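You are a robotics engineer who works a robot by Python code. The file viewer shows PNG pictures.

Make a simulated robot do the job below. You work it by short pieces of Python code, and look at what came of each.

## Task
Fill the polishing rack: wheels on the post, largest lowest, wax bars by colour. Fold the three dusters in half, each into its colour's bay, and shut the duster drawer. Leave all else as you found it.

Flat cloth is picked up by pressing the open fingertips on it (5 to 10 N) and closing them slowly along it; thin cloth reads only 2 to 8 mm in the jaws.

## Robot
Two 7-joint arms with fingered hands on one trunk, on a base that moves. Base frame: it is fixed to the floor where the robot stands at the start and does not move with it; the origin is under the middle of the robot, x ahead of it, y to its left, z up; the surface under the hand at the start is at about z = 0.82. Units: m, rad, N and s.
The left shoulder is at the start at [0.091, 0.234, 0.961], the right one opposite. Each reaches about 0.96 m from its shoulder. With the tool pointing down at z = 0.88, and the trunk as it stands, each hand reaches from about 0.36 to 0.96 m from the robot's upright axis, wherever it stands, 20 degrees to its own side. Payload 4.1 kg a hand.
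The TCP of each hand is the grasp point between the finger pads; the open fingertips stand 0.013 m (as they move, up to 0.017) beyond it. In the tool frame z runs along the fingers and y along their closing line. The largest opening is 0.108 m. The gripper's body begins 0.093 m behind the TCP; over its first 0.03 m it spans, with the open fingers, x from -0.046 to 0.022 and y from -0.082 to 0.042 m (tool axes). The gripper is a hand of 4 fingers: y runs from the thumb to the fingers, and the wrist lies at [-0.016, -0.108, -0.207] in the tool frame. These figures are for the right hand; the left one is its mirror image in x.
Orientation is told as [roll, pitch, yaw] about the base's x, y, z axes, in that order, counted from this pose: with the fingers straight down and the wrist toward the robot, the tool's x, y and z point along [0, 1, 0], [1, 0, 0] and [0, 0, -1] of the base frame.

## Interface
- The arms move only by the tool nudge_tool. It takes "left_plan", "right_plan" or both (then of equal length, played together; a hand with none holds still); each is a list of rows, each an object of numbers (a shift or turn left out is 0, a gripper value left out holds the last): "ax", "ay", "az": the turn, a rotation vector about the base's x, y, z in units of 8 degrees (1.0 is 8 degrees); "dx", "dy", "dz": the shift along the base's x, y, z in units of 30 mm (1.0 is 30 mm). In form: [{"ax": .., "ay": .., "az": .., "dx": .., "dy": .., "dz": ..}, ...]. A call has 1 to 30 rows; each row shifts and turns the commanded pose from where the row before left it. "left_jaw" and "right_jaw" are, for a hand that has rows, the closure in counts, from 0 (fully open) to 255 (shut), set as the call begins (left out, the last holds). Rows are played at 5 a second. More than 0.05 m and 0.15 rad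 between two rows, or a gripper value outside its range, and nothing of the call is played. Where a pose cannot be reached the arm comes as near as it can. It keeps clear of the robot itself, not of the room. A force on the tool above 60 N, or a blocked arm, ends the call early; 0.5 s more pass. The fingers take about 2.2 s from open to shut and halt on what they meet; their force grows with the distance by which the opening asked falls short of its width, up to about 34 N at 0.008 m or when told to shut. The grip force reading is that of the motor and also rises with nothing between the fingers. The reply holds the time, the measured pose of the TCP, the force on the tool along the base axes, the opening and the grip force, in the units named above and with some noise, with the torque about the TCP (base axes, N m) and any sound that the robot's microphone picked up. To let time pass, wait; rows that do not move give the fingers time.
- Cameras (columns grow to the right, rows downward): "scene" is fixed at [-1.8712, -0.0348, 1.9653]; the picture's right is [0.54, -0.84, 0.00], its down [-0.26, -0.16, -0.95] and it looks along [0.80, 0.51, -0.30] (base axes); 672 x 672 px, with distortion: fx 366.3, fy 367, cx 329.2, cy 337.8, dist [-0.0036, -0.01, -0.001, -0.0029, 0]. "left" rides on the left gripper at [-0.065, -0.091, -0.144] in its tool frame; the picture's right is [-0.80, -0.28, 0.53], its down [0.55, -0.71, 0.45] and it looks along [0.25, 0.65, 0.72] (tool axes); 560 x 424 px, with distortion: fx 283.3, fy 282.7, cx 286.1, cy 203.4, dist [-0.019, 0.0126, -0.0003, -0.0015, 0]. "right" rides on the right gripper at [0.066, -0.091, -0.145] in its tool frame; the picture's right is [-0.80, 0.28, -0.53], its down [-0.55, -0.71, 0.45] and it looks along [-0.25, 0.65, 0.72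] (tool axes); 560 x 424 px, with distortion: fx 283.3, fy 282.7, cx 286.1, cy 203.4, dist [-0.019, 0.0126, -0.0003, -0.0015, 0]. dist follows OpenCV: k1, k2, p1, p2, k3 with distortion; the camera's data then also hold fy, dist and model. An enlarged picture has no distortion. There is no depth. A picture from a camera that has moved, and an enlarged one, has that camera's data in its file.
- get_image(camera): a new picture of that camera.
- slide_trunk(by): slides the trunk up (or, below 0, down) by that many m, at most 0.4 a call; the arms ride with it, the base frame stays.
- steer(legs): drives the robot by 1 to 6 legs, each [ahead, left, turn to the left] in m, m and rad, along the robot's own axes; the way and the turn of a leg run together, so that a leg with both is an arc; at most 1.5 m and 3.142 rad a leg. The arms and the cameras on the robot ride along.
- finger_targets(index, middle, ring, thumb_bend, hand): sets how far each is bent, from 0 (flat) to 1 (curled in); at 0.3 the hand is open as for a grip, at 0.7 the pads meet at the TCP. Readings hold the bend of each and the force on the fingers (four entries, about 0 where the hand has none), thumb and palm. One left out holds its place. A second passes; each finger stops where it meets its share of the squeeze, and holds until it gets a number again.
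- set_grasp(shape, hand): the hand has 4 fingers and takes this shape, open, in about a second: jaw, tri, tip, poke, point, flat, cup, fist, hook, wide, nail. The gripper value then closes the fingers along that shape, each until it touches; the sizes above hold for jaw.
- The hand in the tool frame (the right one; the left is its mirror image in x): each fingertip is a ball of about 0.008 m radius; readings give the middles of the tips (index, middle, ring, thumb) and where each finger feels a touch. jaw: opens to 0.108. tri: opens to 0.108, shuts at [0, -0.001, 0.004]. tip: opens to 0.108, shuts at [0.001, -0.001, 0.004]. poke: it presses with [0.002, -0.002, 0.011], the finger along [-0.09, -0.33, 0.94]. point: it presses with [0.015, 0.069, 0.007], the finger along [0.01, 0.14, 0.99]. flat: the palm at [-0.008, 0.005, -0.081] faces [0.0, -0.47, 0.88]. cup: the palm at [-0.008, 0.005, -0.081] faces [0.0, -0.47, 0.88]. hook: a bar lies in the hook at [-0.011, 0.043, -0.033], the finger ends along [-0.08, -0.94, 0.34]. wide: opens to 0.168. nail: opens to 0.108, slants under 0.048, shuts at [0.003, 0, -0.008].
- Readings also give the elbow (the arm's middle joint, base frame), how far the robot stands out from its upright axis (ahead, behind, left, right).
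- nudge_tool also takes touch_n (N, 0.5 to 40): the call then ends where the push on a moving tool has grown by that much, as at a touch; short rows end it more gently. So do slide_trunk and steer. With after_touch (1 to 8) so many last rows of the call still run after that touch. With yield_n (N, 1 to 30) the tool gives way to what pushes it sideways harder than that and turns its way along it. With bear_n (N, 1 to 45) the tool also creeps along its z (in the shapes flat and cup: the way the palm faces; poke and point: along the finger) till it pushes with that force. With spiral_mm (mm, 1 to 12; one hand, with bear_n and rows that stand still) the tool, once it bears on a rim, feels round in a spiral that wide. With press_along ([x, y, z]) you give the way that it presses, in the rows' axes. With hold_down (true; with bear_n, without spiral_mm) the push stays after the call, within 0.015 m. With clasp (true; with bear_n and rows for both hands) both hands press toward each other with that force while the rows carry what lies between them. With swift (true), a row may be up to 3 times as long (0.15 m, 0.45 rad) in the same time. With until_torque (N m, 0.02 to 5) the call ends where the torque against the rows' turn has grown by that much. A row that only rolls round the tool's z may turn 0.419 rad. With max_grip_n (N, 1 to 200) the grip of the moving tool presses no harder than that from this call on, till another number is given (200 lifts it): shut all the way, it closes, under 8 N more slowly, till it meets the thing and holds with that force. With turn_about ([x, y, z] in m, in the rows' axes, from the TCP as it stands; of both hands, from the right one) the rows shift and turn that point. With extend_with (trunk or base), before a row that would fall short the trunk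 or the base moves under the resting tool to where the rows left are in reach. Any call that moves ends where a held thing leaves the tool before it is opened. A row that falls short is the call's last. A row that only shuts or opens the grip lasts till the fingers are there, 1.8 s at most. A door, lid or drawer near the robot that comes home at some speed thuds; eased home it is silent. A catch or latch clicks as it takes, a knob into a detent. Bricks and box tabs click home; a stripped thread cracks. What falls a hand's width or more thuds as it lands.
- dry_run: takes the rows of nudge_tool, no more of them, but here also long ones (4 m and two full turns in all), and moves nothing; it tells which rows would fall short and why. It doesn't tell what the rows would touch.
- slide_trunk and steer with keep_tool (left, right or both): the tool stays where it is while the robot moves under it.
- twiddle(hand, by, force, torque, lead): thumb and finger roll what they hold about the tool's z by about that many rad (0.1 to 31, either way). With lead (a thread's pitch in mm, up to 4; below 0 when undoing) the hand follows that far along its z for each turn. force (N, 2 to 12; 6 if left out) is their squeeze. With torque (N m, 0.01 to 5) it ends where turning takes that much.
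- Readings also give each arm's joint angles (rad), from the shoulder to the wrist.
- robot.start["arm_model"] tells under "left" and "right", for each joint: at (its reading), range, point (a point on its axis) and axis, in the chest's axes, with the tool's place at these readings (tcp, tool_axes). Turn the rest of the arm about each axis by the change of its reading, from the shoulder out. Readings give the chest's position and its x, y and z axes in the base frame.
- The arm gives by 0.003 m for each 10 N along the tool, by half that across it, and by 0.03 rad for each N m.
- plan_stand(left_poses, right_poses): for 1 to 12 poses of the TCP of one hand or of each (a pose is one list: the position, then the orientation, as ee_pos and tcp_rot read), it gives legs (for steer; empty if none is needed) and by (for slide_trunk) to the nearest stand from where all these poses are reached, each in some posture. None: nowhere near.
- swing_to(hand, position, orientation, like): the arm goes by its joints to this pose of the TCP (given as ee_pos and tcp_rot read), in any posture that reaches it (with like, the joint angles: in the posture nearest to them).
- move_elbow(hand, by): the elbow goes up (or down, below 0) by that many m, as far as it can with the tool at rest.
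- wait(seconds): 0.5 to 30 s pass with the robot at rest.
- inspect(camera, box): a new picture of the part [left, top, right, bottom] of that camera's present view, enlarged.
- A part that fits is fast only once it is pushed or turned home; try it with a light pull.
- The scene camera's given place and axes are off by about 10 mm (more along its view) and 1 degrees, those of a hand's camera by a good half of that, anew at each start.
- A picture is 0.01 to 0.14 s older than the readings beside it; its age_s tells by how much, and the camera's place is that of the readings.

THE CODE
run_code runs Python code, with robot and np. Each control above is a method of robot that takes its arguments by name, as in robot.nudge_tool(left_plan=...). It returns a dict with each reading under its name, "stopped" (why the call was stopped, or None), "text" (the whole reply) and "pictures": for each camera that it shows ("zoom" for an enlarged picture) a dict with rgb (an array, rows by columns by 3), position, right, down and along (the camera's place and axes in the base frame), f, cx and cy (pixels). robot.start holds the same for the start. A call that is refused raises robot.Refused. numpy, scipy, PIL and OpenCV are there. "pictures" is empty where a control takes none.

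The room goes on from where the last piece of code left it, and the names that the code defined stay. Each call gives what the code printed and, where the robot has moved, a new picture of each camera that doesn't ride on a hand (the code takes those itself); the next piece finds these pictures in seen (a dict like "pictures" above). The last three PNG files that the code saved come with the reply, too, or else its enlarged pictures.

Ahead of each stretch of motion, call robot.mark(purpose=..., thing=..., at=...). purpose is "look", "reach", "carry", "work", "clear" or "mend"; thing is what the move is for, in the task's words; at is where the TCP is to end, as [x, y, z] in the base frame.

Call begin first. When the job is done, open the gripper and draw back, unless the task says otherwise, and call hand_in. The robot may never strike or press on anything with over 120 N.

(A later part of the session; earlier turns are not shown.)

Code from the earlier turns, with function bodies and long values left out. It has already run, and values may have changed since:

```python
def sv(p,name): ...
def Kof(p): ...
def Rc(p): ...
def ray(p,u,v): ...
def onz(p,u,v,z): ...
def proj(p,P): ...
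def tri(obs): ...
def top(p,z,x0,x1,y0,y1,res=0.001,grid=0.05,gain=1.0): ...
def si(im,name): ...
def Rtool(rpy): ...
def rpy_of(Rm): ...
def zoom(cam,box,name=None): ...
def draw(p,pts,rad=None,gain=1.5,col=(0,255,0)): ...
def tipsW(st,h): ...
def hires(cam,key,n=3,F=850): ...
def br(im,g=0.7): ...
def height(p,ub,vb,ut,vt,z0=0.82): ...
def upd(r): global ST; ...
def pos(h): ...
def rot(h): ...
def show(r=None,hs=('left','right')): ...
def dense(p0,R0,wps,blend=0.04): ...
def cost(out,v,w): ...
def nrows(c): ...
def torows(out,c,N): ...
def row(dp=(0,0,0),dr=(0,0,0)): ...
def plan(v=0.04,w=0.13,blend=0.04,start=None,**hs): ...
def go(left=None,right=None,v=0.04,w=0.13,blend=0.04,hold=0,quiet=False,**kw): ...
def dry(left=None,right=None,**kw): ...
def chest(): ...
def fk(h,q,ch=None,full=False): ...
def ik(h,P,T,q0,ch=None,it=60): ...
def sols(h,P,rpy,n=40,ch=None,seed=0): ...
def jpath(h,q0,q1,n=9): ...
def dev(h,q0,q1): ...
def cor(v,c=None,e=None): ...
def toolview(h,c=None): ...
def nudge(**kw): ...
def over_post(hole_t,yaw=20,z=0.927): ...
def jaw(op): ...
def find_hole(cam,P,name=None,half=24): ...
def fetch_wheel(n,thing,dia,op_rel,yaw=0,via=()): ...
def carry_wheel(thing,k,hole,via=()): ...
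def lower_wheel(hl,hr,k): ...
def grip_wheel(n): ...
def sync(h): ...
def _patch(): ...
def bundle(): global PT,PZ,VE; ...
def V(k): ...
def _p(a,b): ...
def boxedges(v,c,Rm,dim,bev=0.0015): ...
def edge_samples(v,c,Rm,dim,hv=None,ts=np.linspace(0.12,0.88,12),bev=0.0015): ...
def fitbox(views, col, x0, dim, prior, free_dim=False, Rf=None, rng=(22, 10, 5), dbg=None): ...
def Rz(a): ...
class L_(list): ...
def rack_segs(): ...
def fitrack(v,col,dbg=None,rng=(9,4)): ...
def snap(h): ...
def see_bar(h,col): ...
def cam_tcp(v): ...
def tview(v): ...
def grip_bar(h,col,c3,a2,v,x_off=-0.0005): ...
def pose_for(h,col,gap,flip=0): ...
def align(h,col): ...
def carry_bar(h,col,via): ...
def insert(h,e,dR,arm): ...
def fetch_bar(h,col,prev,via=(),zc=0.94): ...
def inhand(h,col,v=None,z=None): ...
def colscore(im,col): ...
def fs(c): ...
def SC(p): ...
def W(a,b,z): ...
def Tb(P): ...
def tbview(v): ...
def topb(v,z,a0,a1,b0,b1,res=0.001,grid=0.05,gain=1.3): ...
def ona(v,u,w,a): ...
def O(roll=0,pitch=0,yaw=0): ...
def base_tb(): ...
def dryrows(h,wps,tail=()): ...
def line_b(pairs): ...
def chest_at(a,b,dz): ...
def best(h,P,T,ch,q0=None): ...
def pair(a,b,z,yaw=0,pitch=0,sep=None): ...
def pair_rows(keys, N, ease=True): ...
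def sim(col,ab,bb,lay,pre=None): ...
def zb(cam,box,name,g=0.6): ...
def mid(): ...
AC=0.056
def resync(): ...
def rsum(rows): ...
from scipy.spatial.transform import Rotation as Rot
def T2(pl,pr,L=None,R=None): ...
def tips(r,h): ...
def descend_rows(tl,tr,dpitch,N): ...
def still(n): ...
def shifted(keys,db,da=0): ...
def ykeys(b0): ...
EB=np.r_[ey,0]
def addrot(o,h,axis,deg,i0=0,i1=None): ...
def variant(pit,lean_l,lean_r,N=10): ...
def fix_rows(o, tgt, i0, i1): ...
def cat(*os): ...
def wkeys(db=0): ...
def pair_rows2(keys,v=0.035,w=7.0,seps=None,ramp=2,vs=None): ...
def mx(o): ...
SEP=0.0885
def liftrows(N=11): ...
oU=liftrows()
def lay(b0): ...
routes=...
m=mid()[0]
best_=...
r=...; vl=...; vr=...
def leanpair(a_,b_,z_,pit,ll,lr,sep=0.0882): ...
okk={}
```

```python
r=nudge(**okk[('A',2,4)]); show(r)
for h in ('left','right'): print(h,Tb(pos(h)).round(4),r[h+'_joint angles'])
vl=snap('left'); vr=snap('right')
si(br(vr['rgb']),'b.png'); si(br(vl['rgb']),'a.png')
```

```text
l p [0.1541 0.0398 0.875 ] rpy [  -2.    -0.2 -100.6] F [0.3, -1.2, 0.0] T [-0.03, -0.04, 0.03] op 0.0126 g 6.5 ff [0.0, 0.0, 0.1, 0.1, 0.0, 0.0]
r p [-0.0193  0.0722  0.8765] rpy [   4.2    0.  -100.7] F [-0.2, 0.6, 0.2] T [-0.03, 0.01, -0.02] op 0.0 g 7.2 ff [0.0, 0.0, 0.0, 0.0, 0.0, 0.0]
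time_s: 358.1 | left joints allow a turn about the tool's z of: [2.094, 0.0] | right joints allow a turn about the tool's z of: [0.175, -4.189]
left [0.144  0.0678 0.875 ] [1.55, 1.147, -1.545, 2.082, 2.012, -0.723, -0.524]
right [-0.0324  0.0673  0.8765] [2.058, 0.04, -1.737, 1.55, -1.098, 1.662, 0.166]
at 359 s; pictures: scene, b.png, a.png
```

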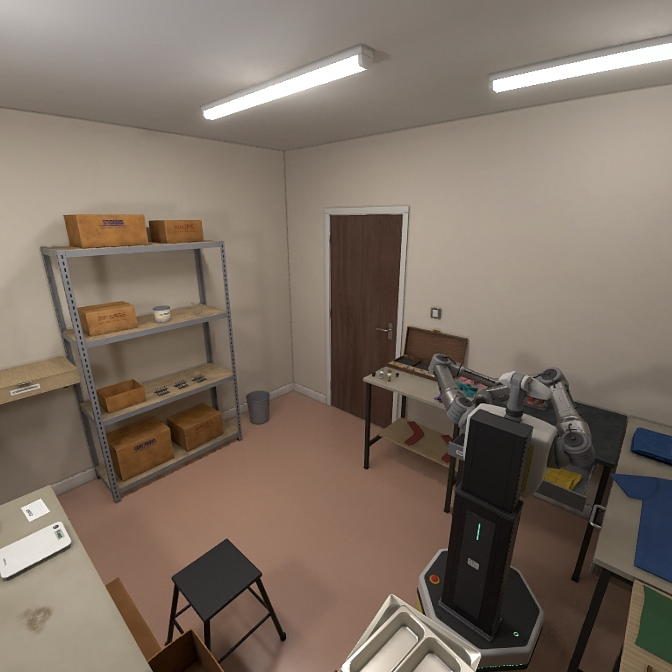

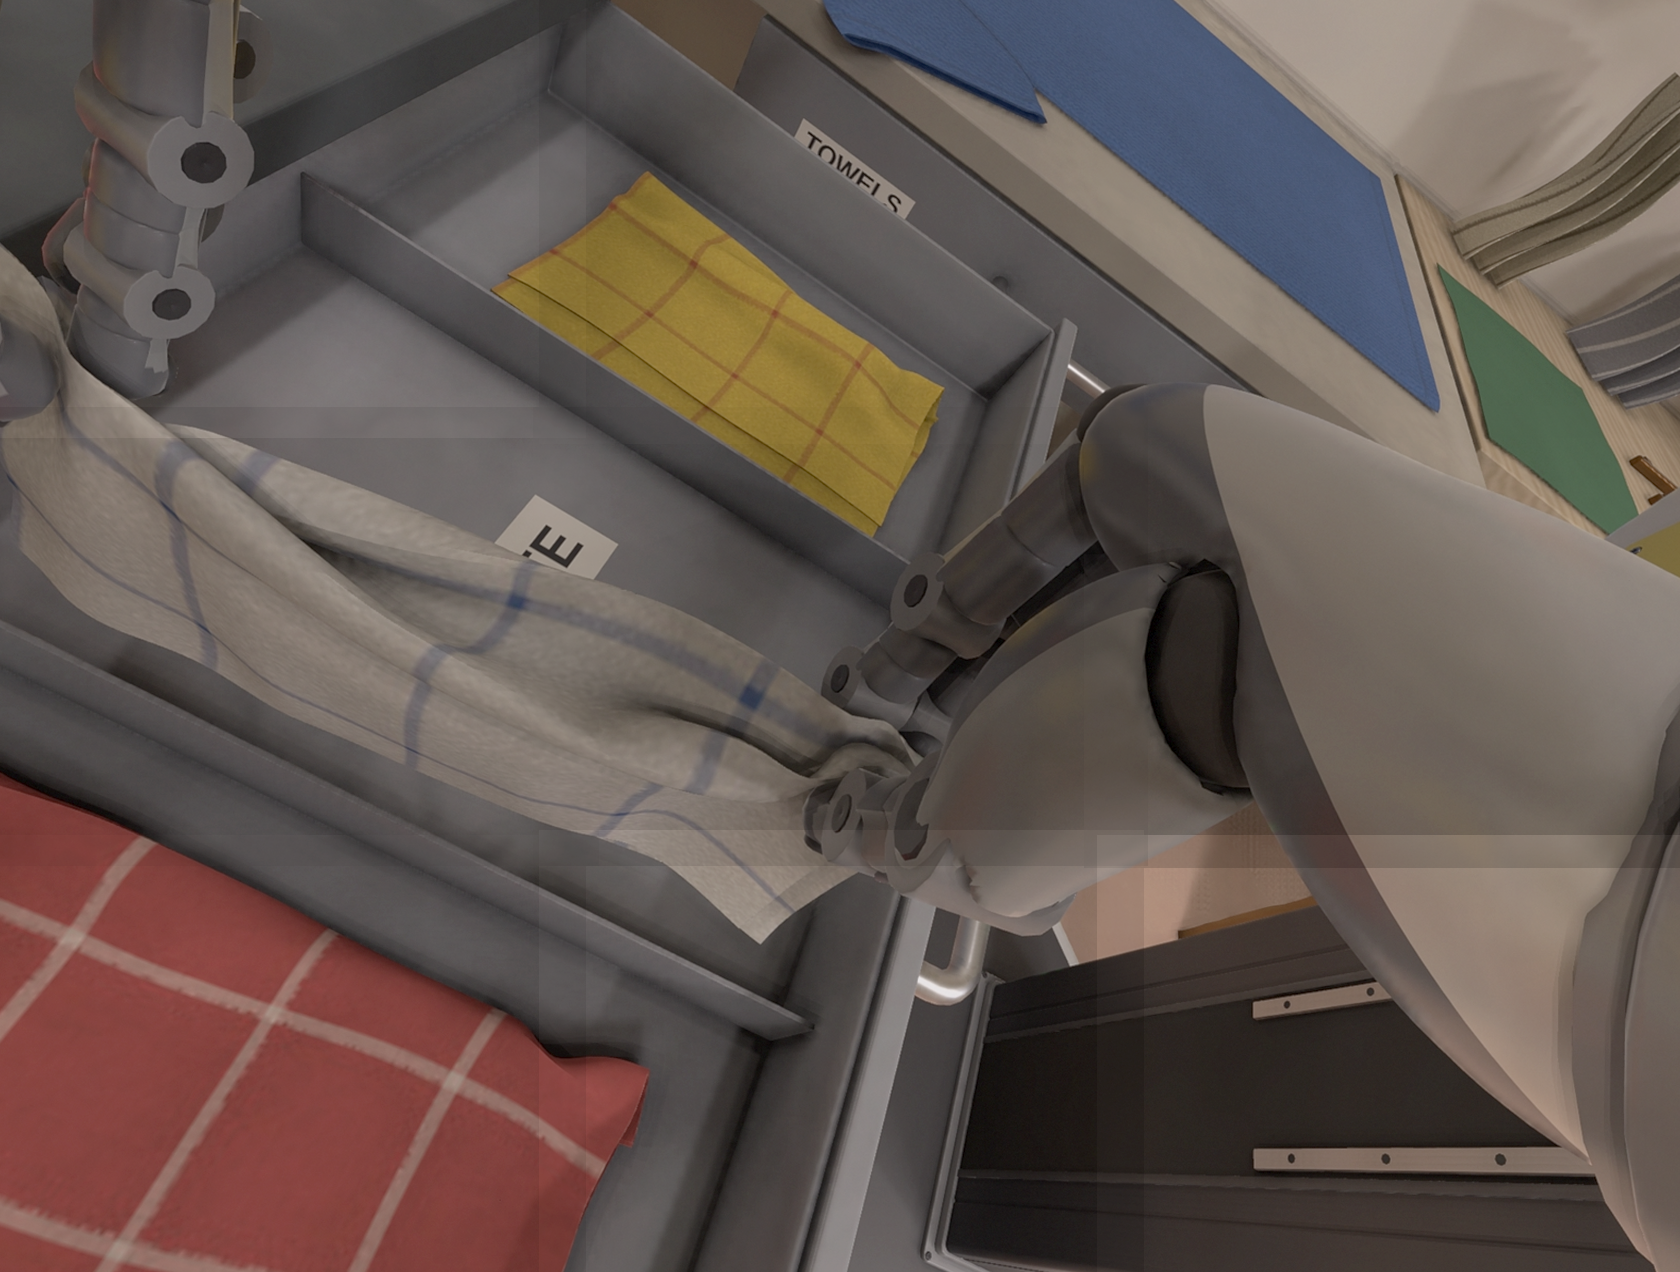

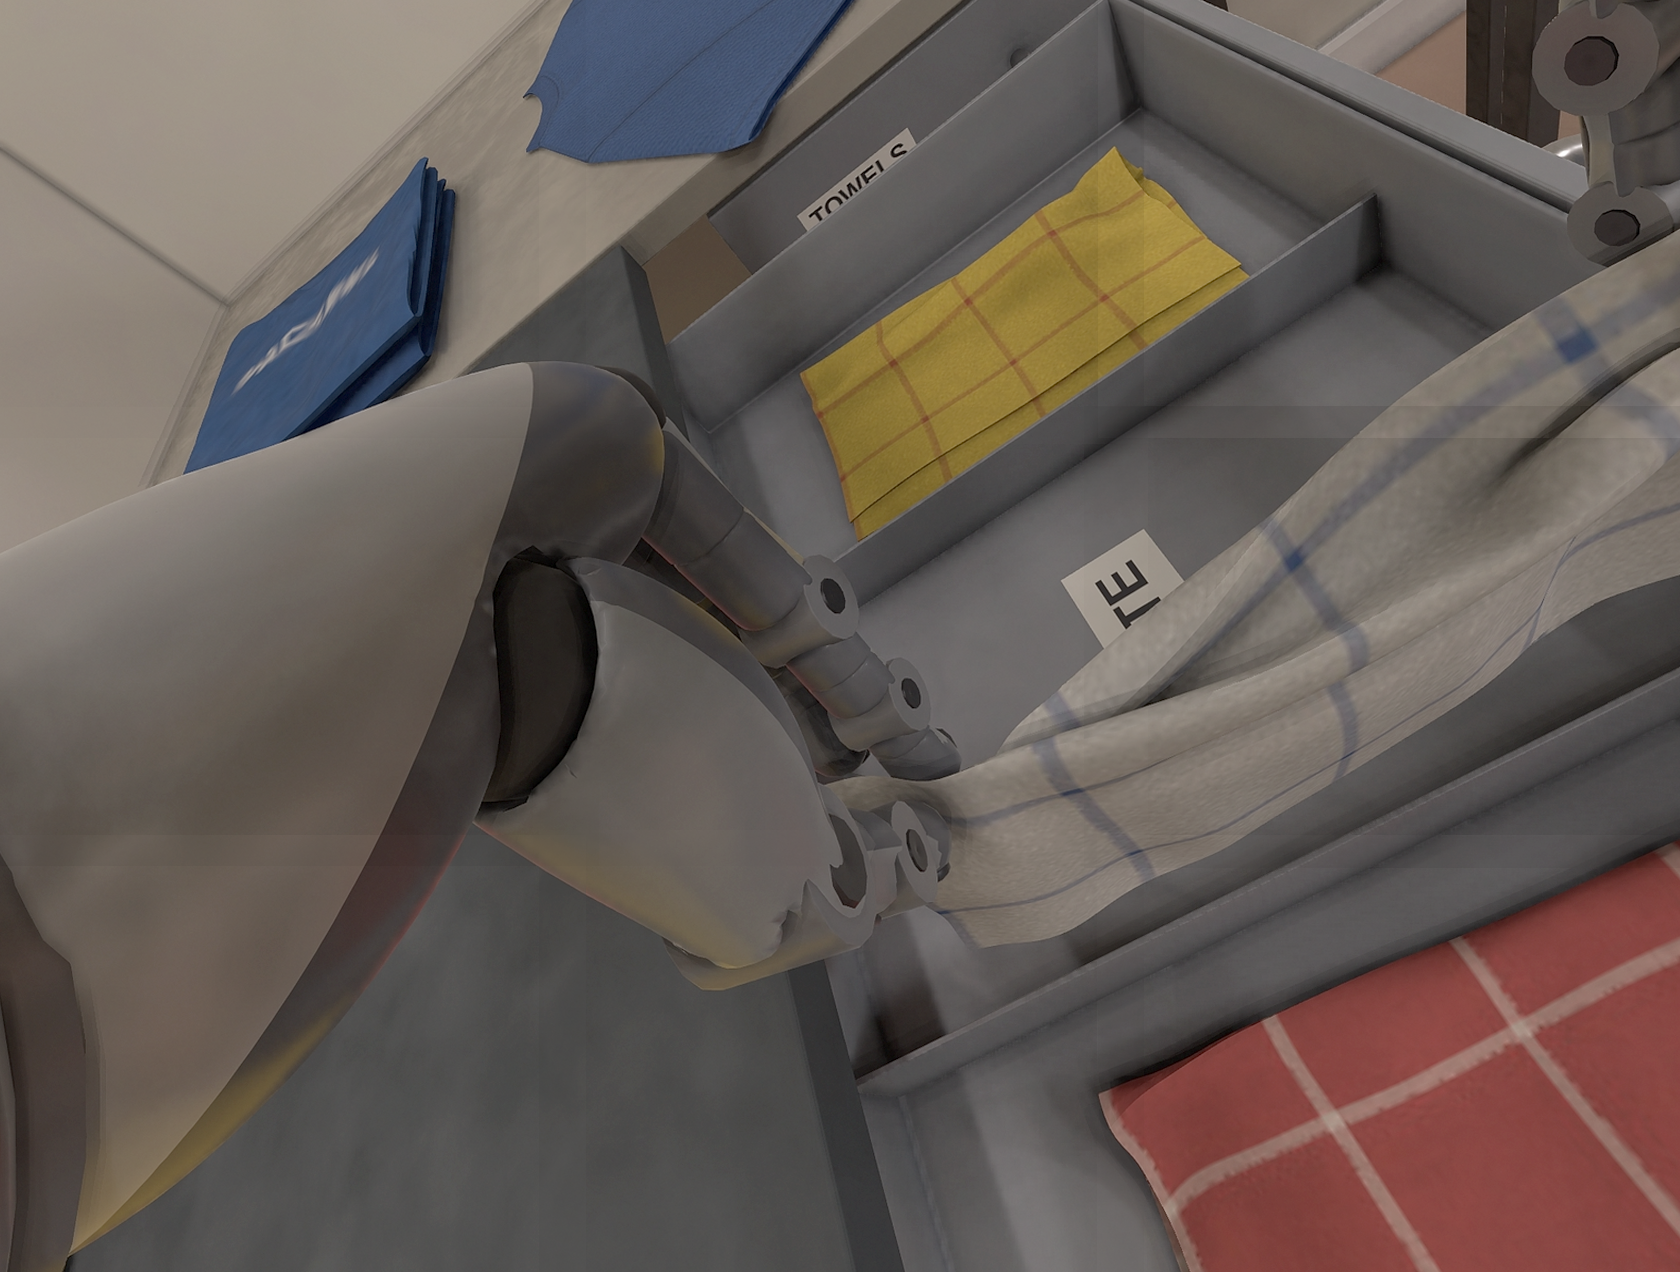

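```python
for nm,pl,pr in [('e q1',(1153,877),(212,668)),('e m',(1340,775),(411,767)),('mid m',(1297,558),(516,600)),('mid q3',(1573,346),(754,696))]:
    o=T2(pl,pr); print(nm,Tb(o[0]).round(4),o[1])
o1=pair_rows([(AC,0.066,0.875,-90,0),(AC,0.063,0.853,-90,0),(AC,0.051,0.836,-90,0),(AC,0.031,0.823,-90,0),(AC,0.014,0.813,-90,0)],8)
rr=robot.dry_run(**o1)
if 'every row' in rr['text']:
    r=nudge(**o1); show(r)
    for h in ('left','right'): print(h,Tb(pos(h)).round(4))
    vl=snap('left'); vr=snap('right')
    si(br(vl['rgb']),'a.png'); si(br(vr['rgb']),'b.png')
else: print(rr['text'])
```

```text
e q1 [0.1145 0.0806 0.7799] [0.0007, 0.0007]
e m [0.0589 0.0795 0.7795] [0.001, 0.001]
mid m [0.0506 0.069  0.8689] [0.0007, 0.0007]
mid q3 [-0.0022  0.0676  0.8807] [0.0006, 0.0006]
l p [ 0.1447 -0.0114  0.8137] rpy [  -2.1   -0.2 -100.7] F [-0.4, -0.2, 0.3] T [0.03, -0.01, 0.02] op 0.0117 g 7.0 ff [0.1, 0.1, 0.0, 0.0, 0.1, 0.0]
r p [-0.0294  0.0198  0.8146] rpy [   4.2    0.  -100.7] F [0.0, 0.1, -0.1] T [0.0, 0.02, 0.03] op 0.0 g 7.2 ff [0.1, 0.0, 0.1, 0.0, 0.0, 0.0]
time_s: 360.8 | left joints allow a turn about the tool's z of: [2.967, 0.0] | right joints allow a turn about the tool's z of: [0.175, -4.363]
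left [0.1443 0.0158 0.8137]
right [-0.0326  0.014   0.8146]
at 361 s; pictures: scene, a.png, b.png
```

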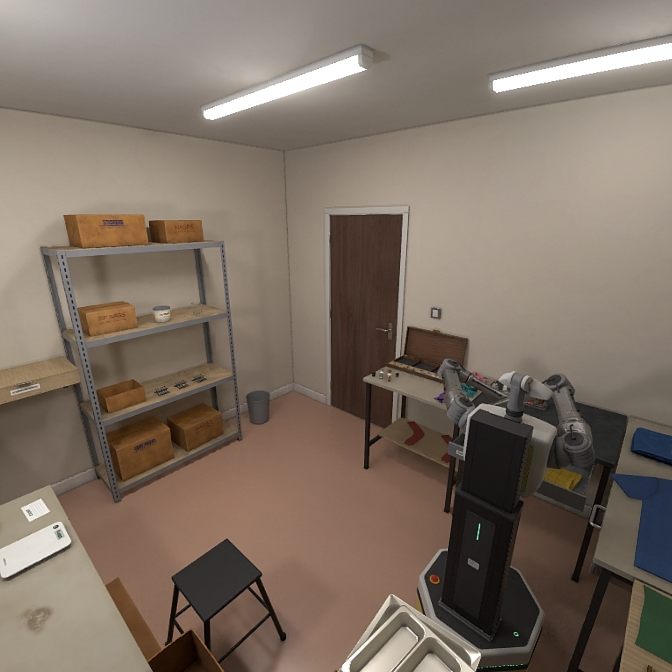

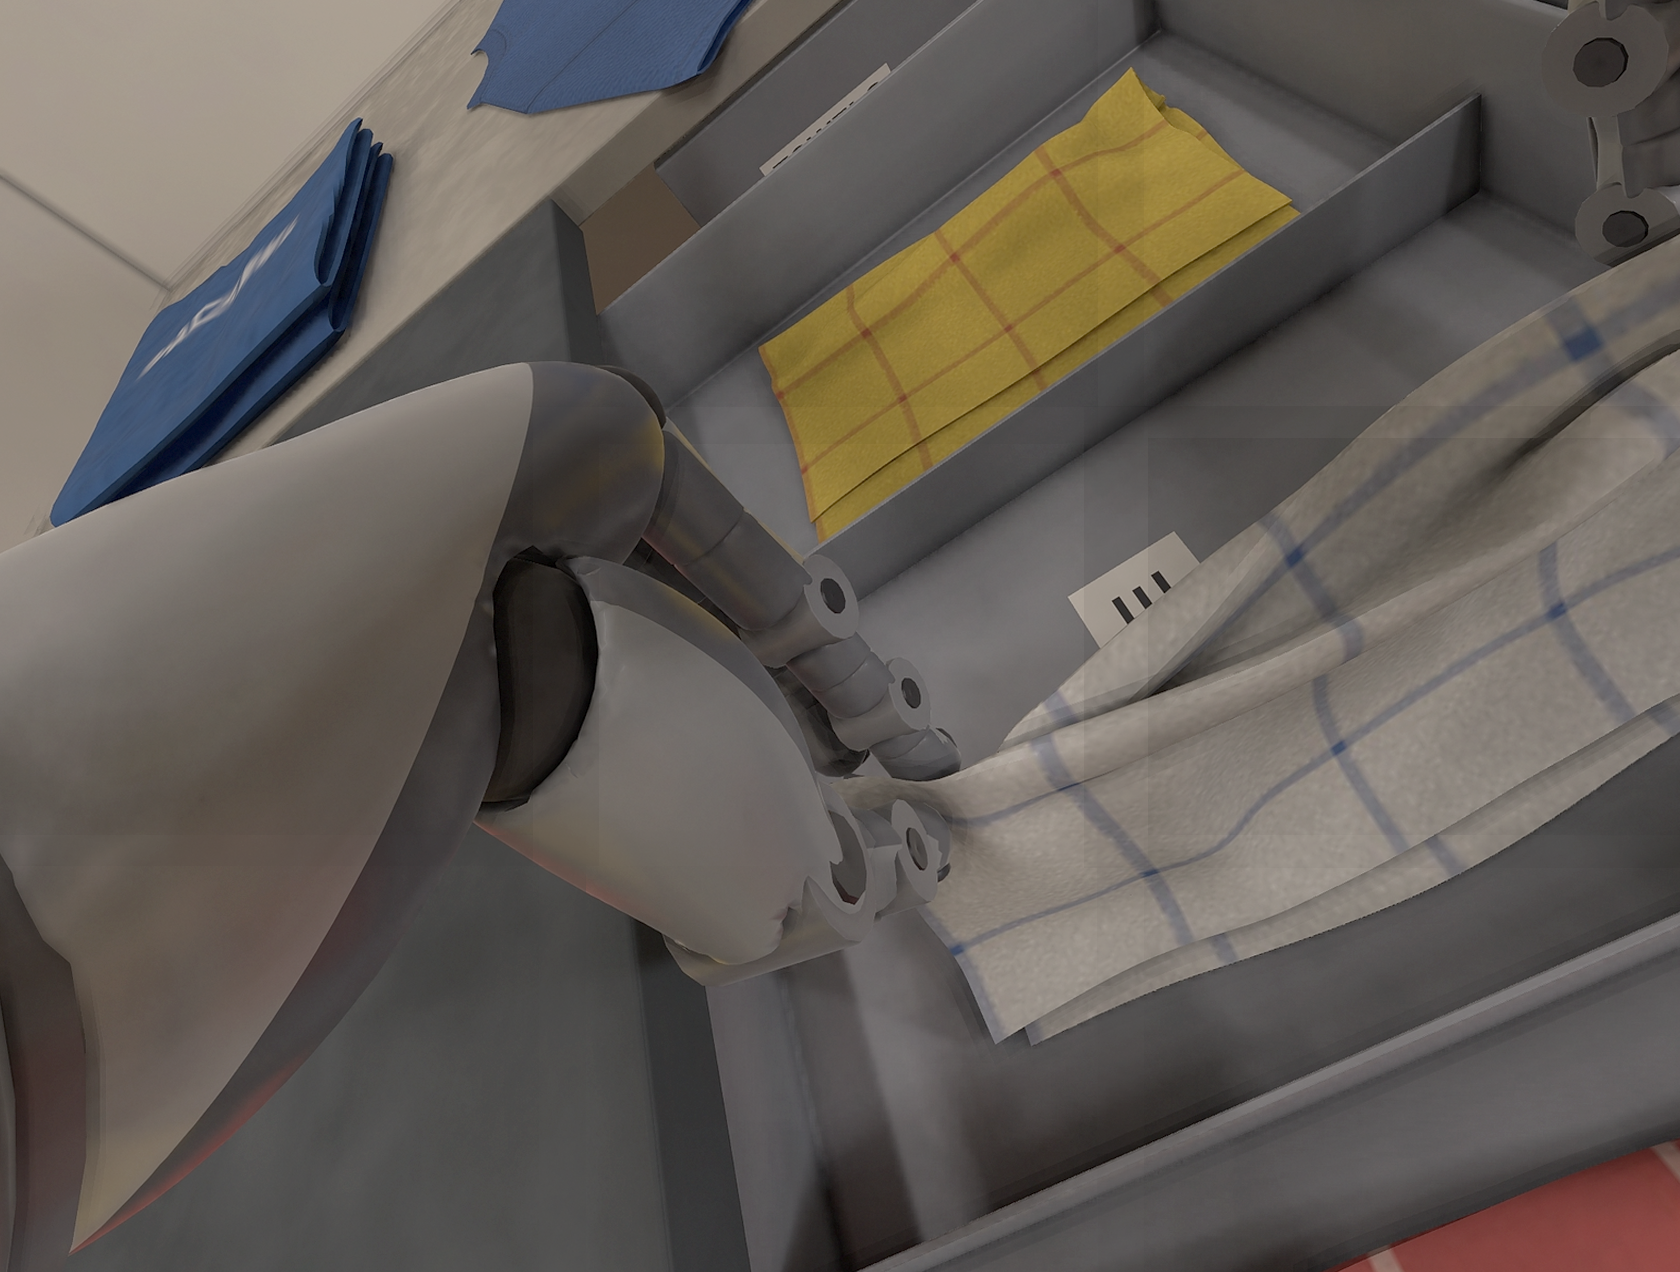

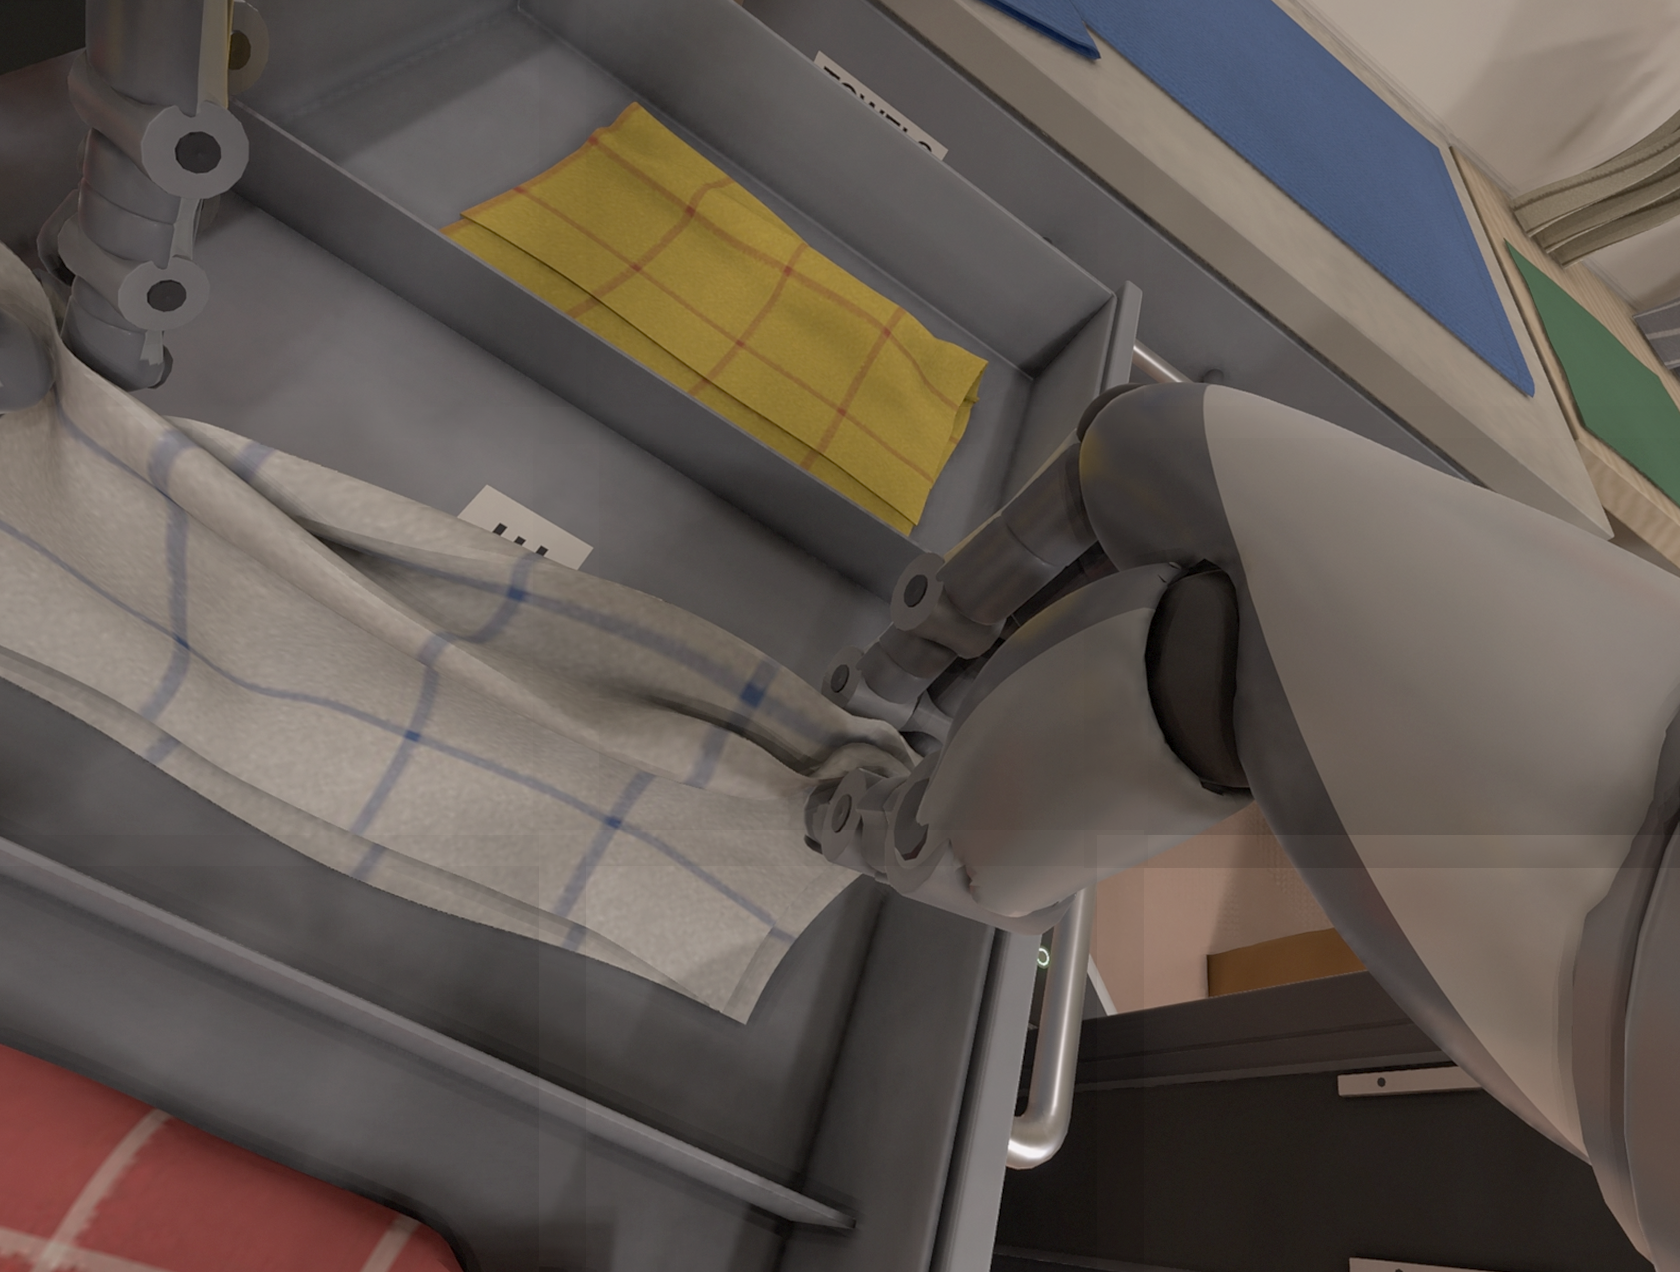

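```python
print(Tb(onz(vl,1185,945,0.725)).round(3),Tb(onz(vl,1225,963,0.722)).round(3),Tb(onz(vr,358,835,0.725)).round(3),Tb(onz(vr,735,1015,0.724)).round(3),Tb(onz(vl,997,1043,0.725)).round(3))
for pit in (5,2,0):
    o1=pair_rows([(AC,0.014,0.813,-90,0),(AC,-0.007,0.790,-90,pit*.35),(AC,-0.027,0.765,-90,pit*.7),(AC,-0.042,0.744,-90,pit)],9)
    rr=robot.dry_run(**o1)
    if 'every row' in rr['text']: break
print(pit, rr['text'][:60])
if 'every row' in rr['text']:
    r=nudge(**o1); show(r)
    for h in ('left','right'): print(h,Tb(pos(h)).round(4))
    vl=snap('left'); vr=snap('right')
    si(br(vl['rgb']),'a.png'); si(br(vr['rgb']),'b.png')
    A=topb(vl,0.725,-0.11,0.22,-0.14,0.10,res=0.0004,grid=0.025,gain=1.4); B=topb(vr,0.725,-0.11,0.22,-0.14,0.10,res=0.0004,grid=0.025,gain=1.4)
    si(np.hstack([A,B]),'c.png')
```

```text
[0.115 0.048 0.725] [0.109 0.055 0.722] [0.057 0.051 0.725] [-0.054  0.049  0.724] [0.172 0.049 0.725]
5 every row is in reach
left fingertips at the last pose, as n
l p [ 0.134  -0.0677  0.7453] rpy [  -1.9    4.6 -100.6] F [-0.4, -0.3, -0.2] T [-0.01, 0.0, 0.01] op 0.0125 g 7.0 ff [0.0, 0.0, 0.0, 0.1, 0.1, 0.0]
r p [-0.0392 -0.0341  0.7464] rpy [   4.2    4.8 -100.7] F [-0.1, 0.8, 0.1] T [-0.01, 0.0, 0.02] op 0.0 g 6.9 ff [0.0, 0.0, 0.0, 0.0, 0.1, 0.0]
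time_s: 363.1 | left joints allow a turn about the tool's z of: [2.793, 0.0] | right joints allow a turn about the tool's z of: [0.0, -1.571]
left [ 0.1443 -0.0415  0.7453]
right [-0.0322 -0.0408  0.7464]
at 363 s; pictures: scene, a.png, b.png, c.png
```

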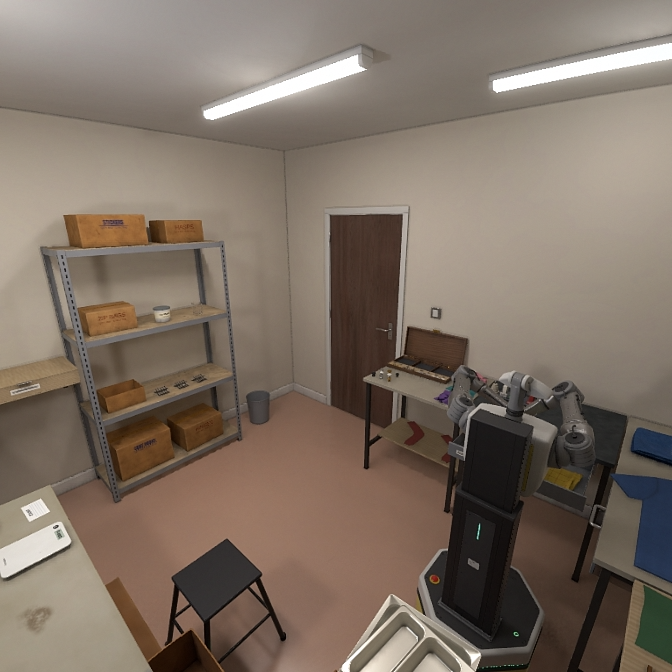

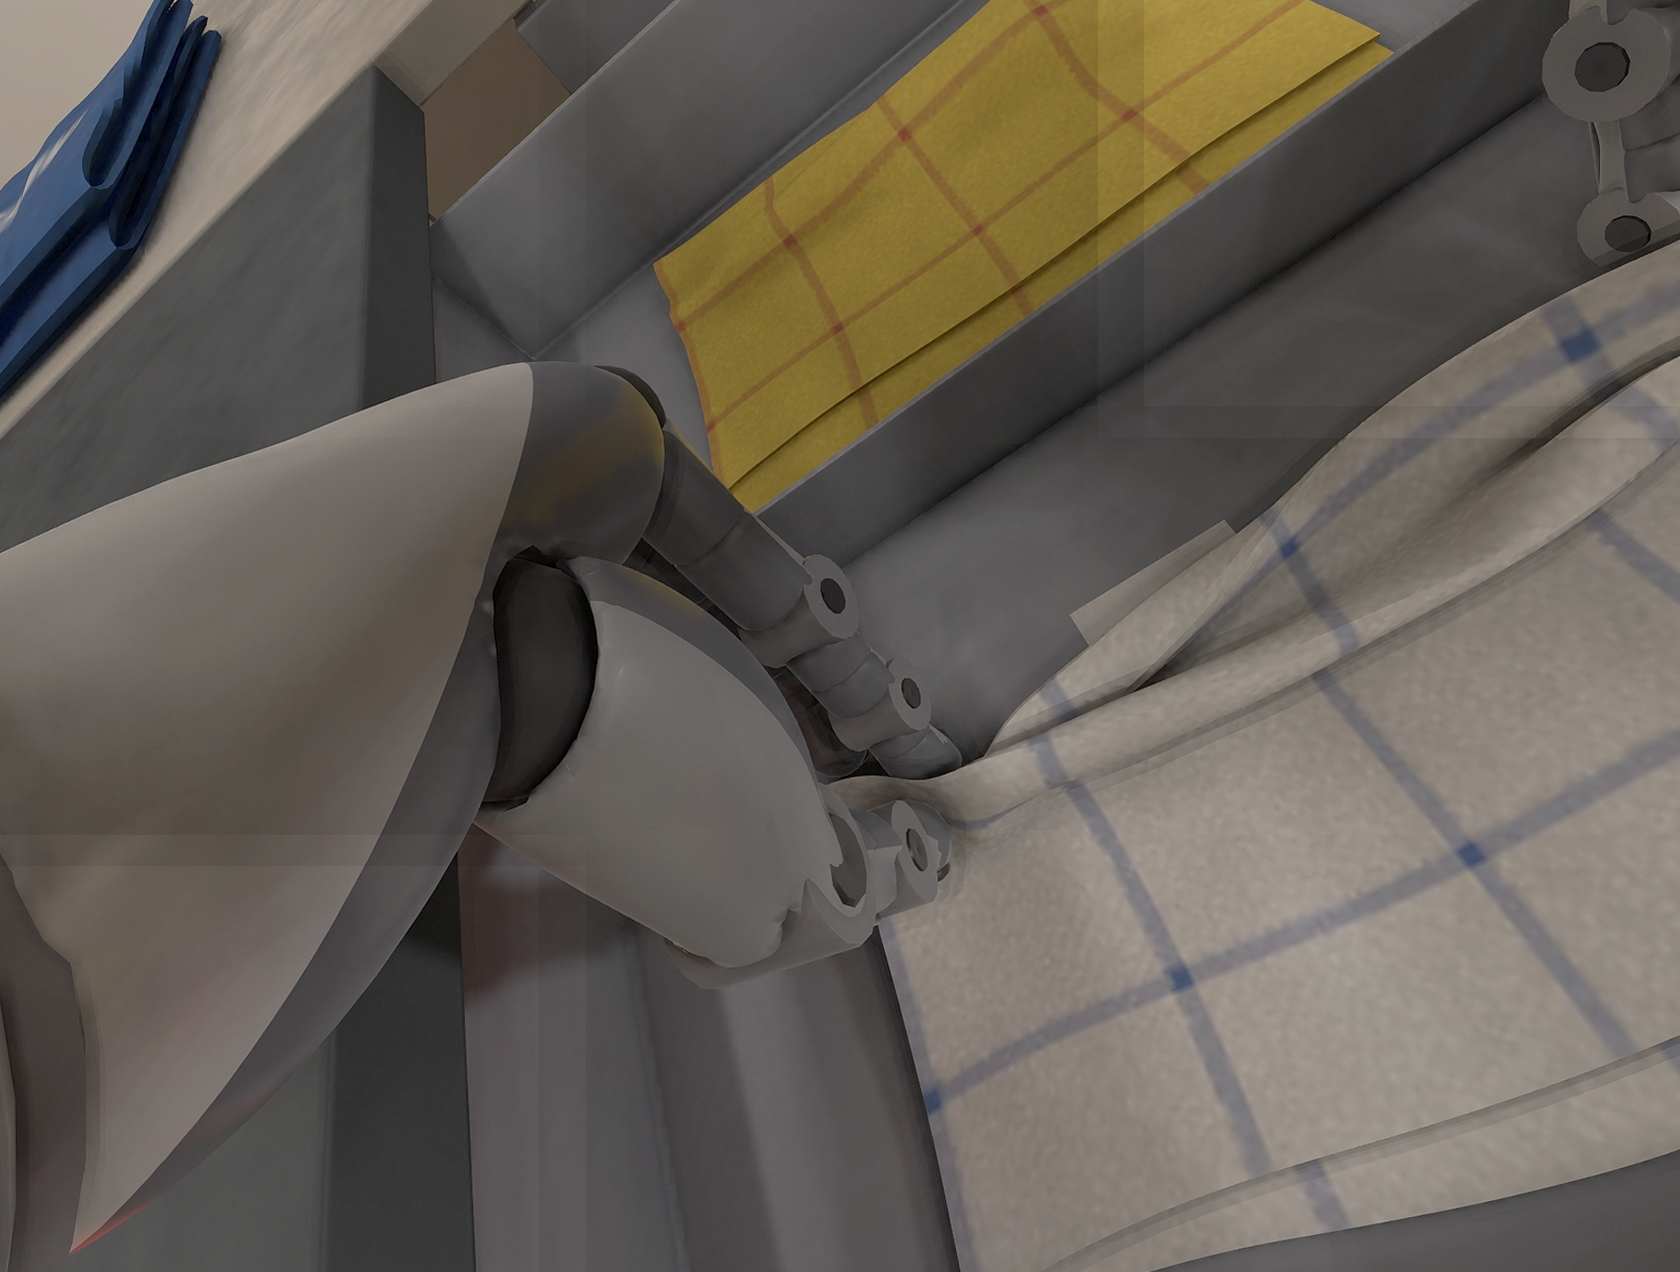

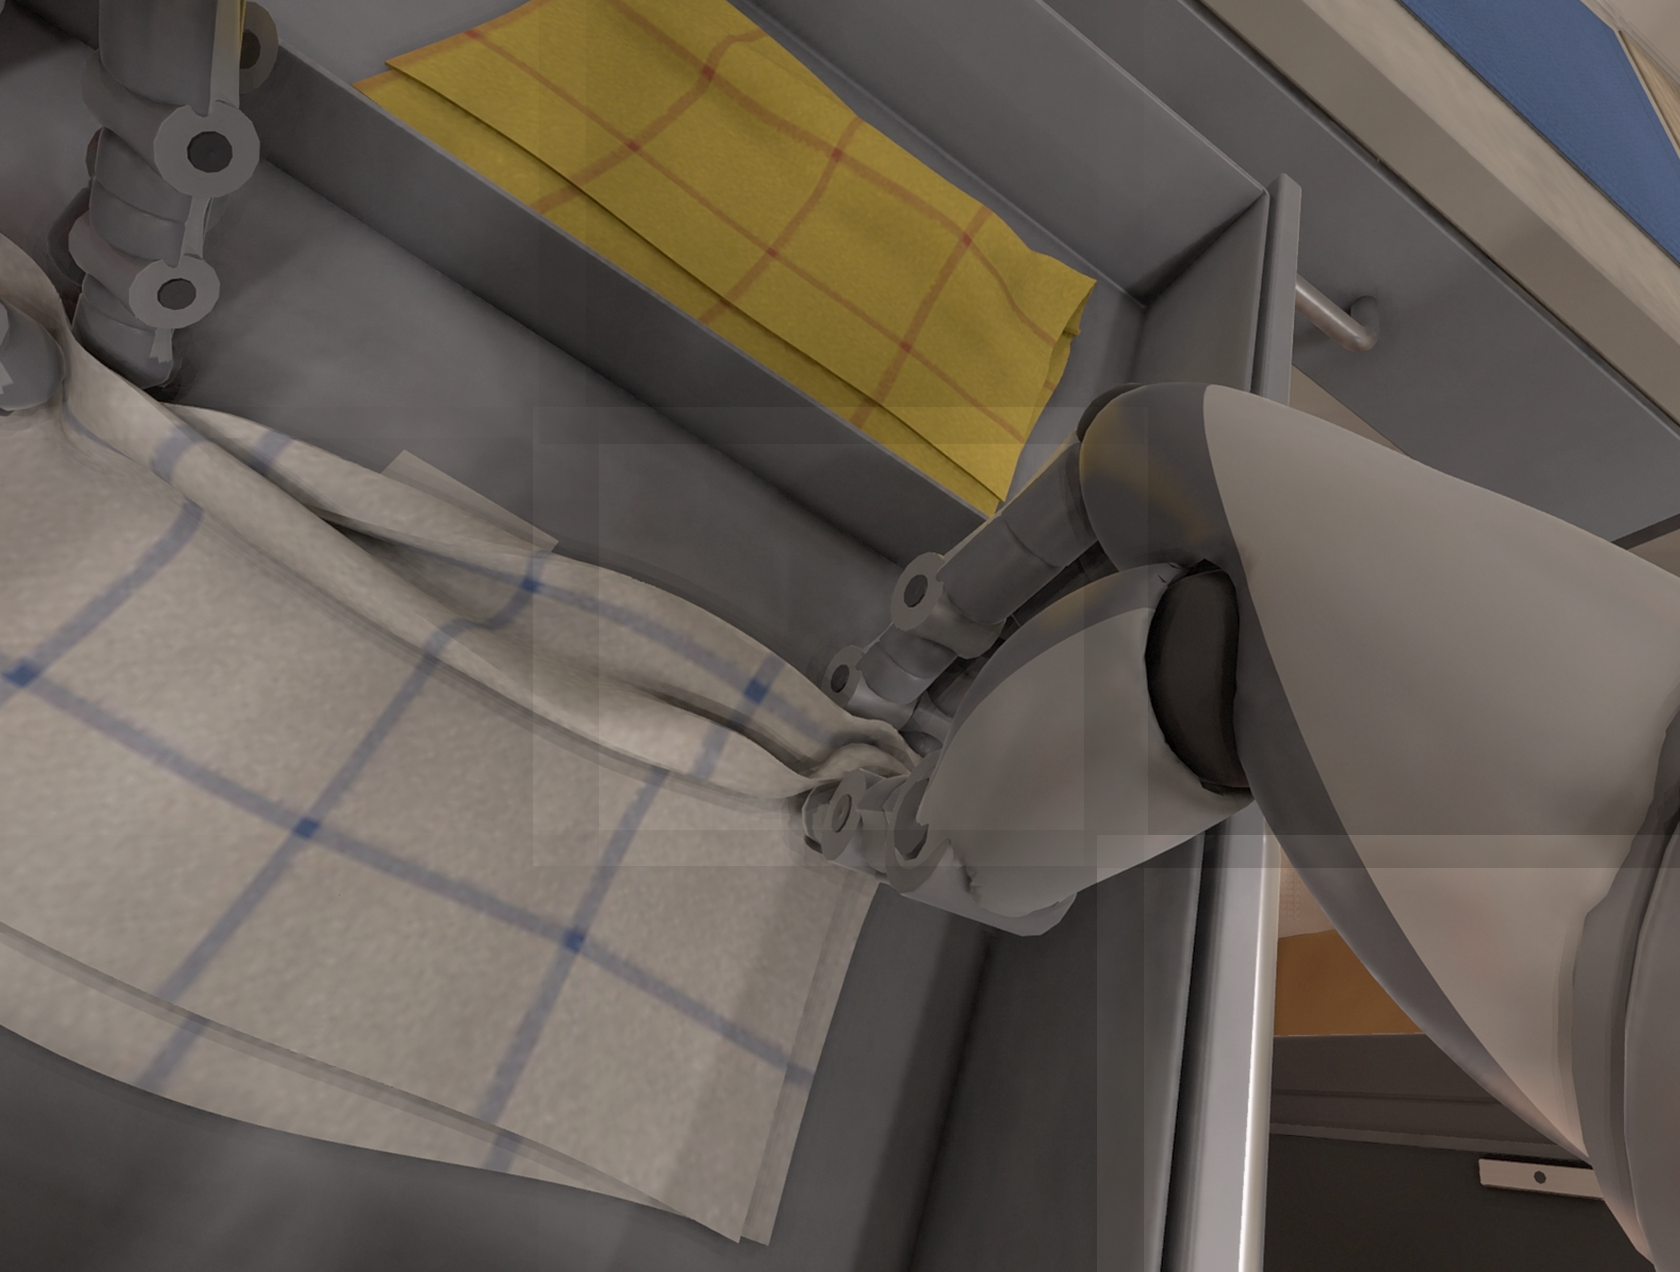

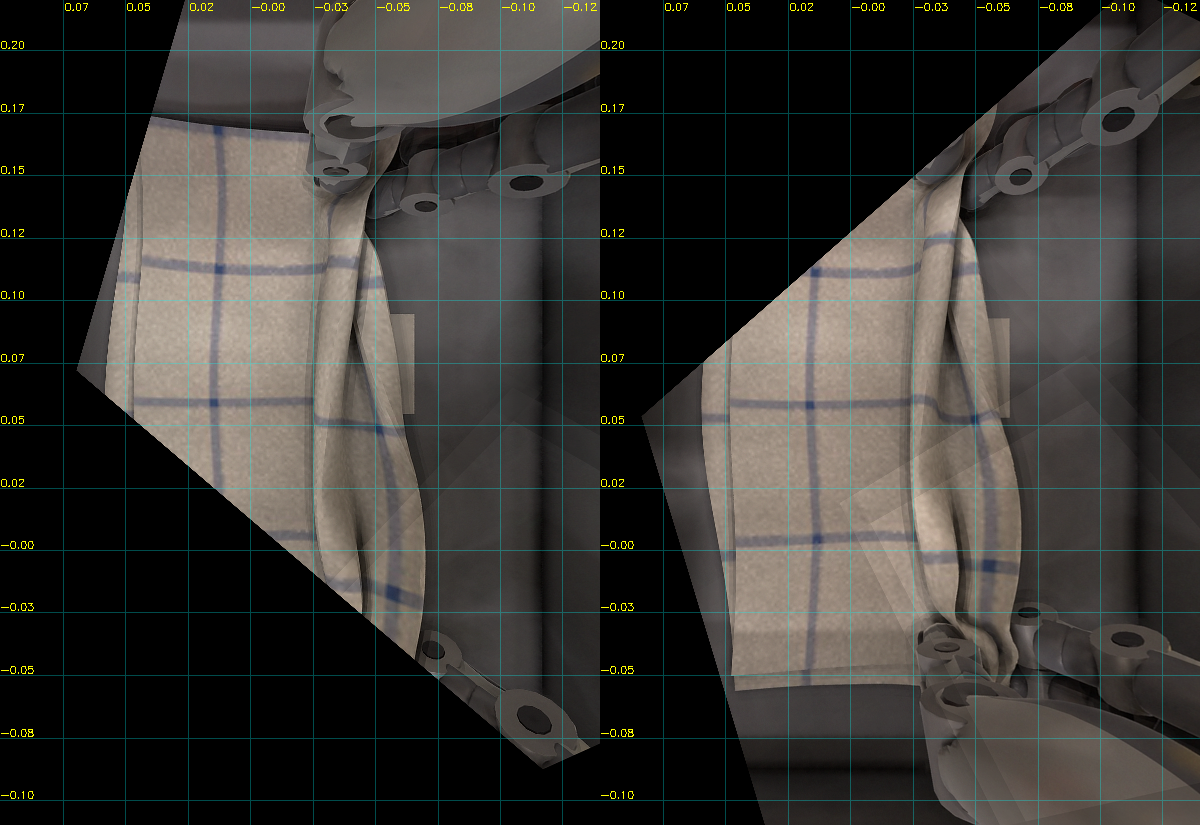

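```python
robot.mark(purpose="clear",thing="white duster",at=[float(x) for x in W(AC+SEP,-0.056,0.75)])
o1=pair_rows([(AC,-0.042,0.744,-90,5),(AC,-0.050,0.745,-90,4),(AC,-0.056,0.748,-90,3)],4,ease=False)
rr=robot.dry_run(**o1); assert 'every row' in rr['text'], rr['text']
r=nudge(left_jaw=jaw(0.026),right_jaw=jaw(0.024),**o1); show(r)
for h in ('left','right'): print(h,Tb(pos(h)).round(4))
vl=snap('left'); vr=snap('right')
si(br(vl['rgb']),'a.png'); si(br(vr['rgb']),'b.png')
```

```text
l p [ 0.1315 -0.0812  0.7502] rpy [  -2.1    2.7 -100.6] F [-0.5, 0.4, -0.8] T [-0.04, -0.01, 0.03] op 0.0301 g 0.0 ff [0.1, 0.0, 0.0, 0.1, 0.0, 0.1]
r p [-0.0423 -0.048   0.7515] rpy [   3.9    3.1 -100.7] F [-0.5, 0.3, 0.0] T [0.02, -0.01, 0.05] op 0.0296 g 0.1 ff [0.0, 0.0, 0.0, 0.0, 0.0, 0.0]
time_s: 364.3 | left joints allow a turn about the tool's z of: [2.793, 0.0] | right joints allow a turn about the tool's z of: [0.0, -1.571]
left [ 0.1443 -0.0552  0.7502]
right [-0.0326 -0.055   0.7515]
at 364 s; pictures: scene, a.png, b.png
```

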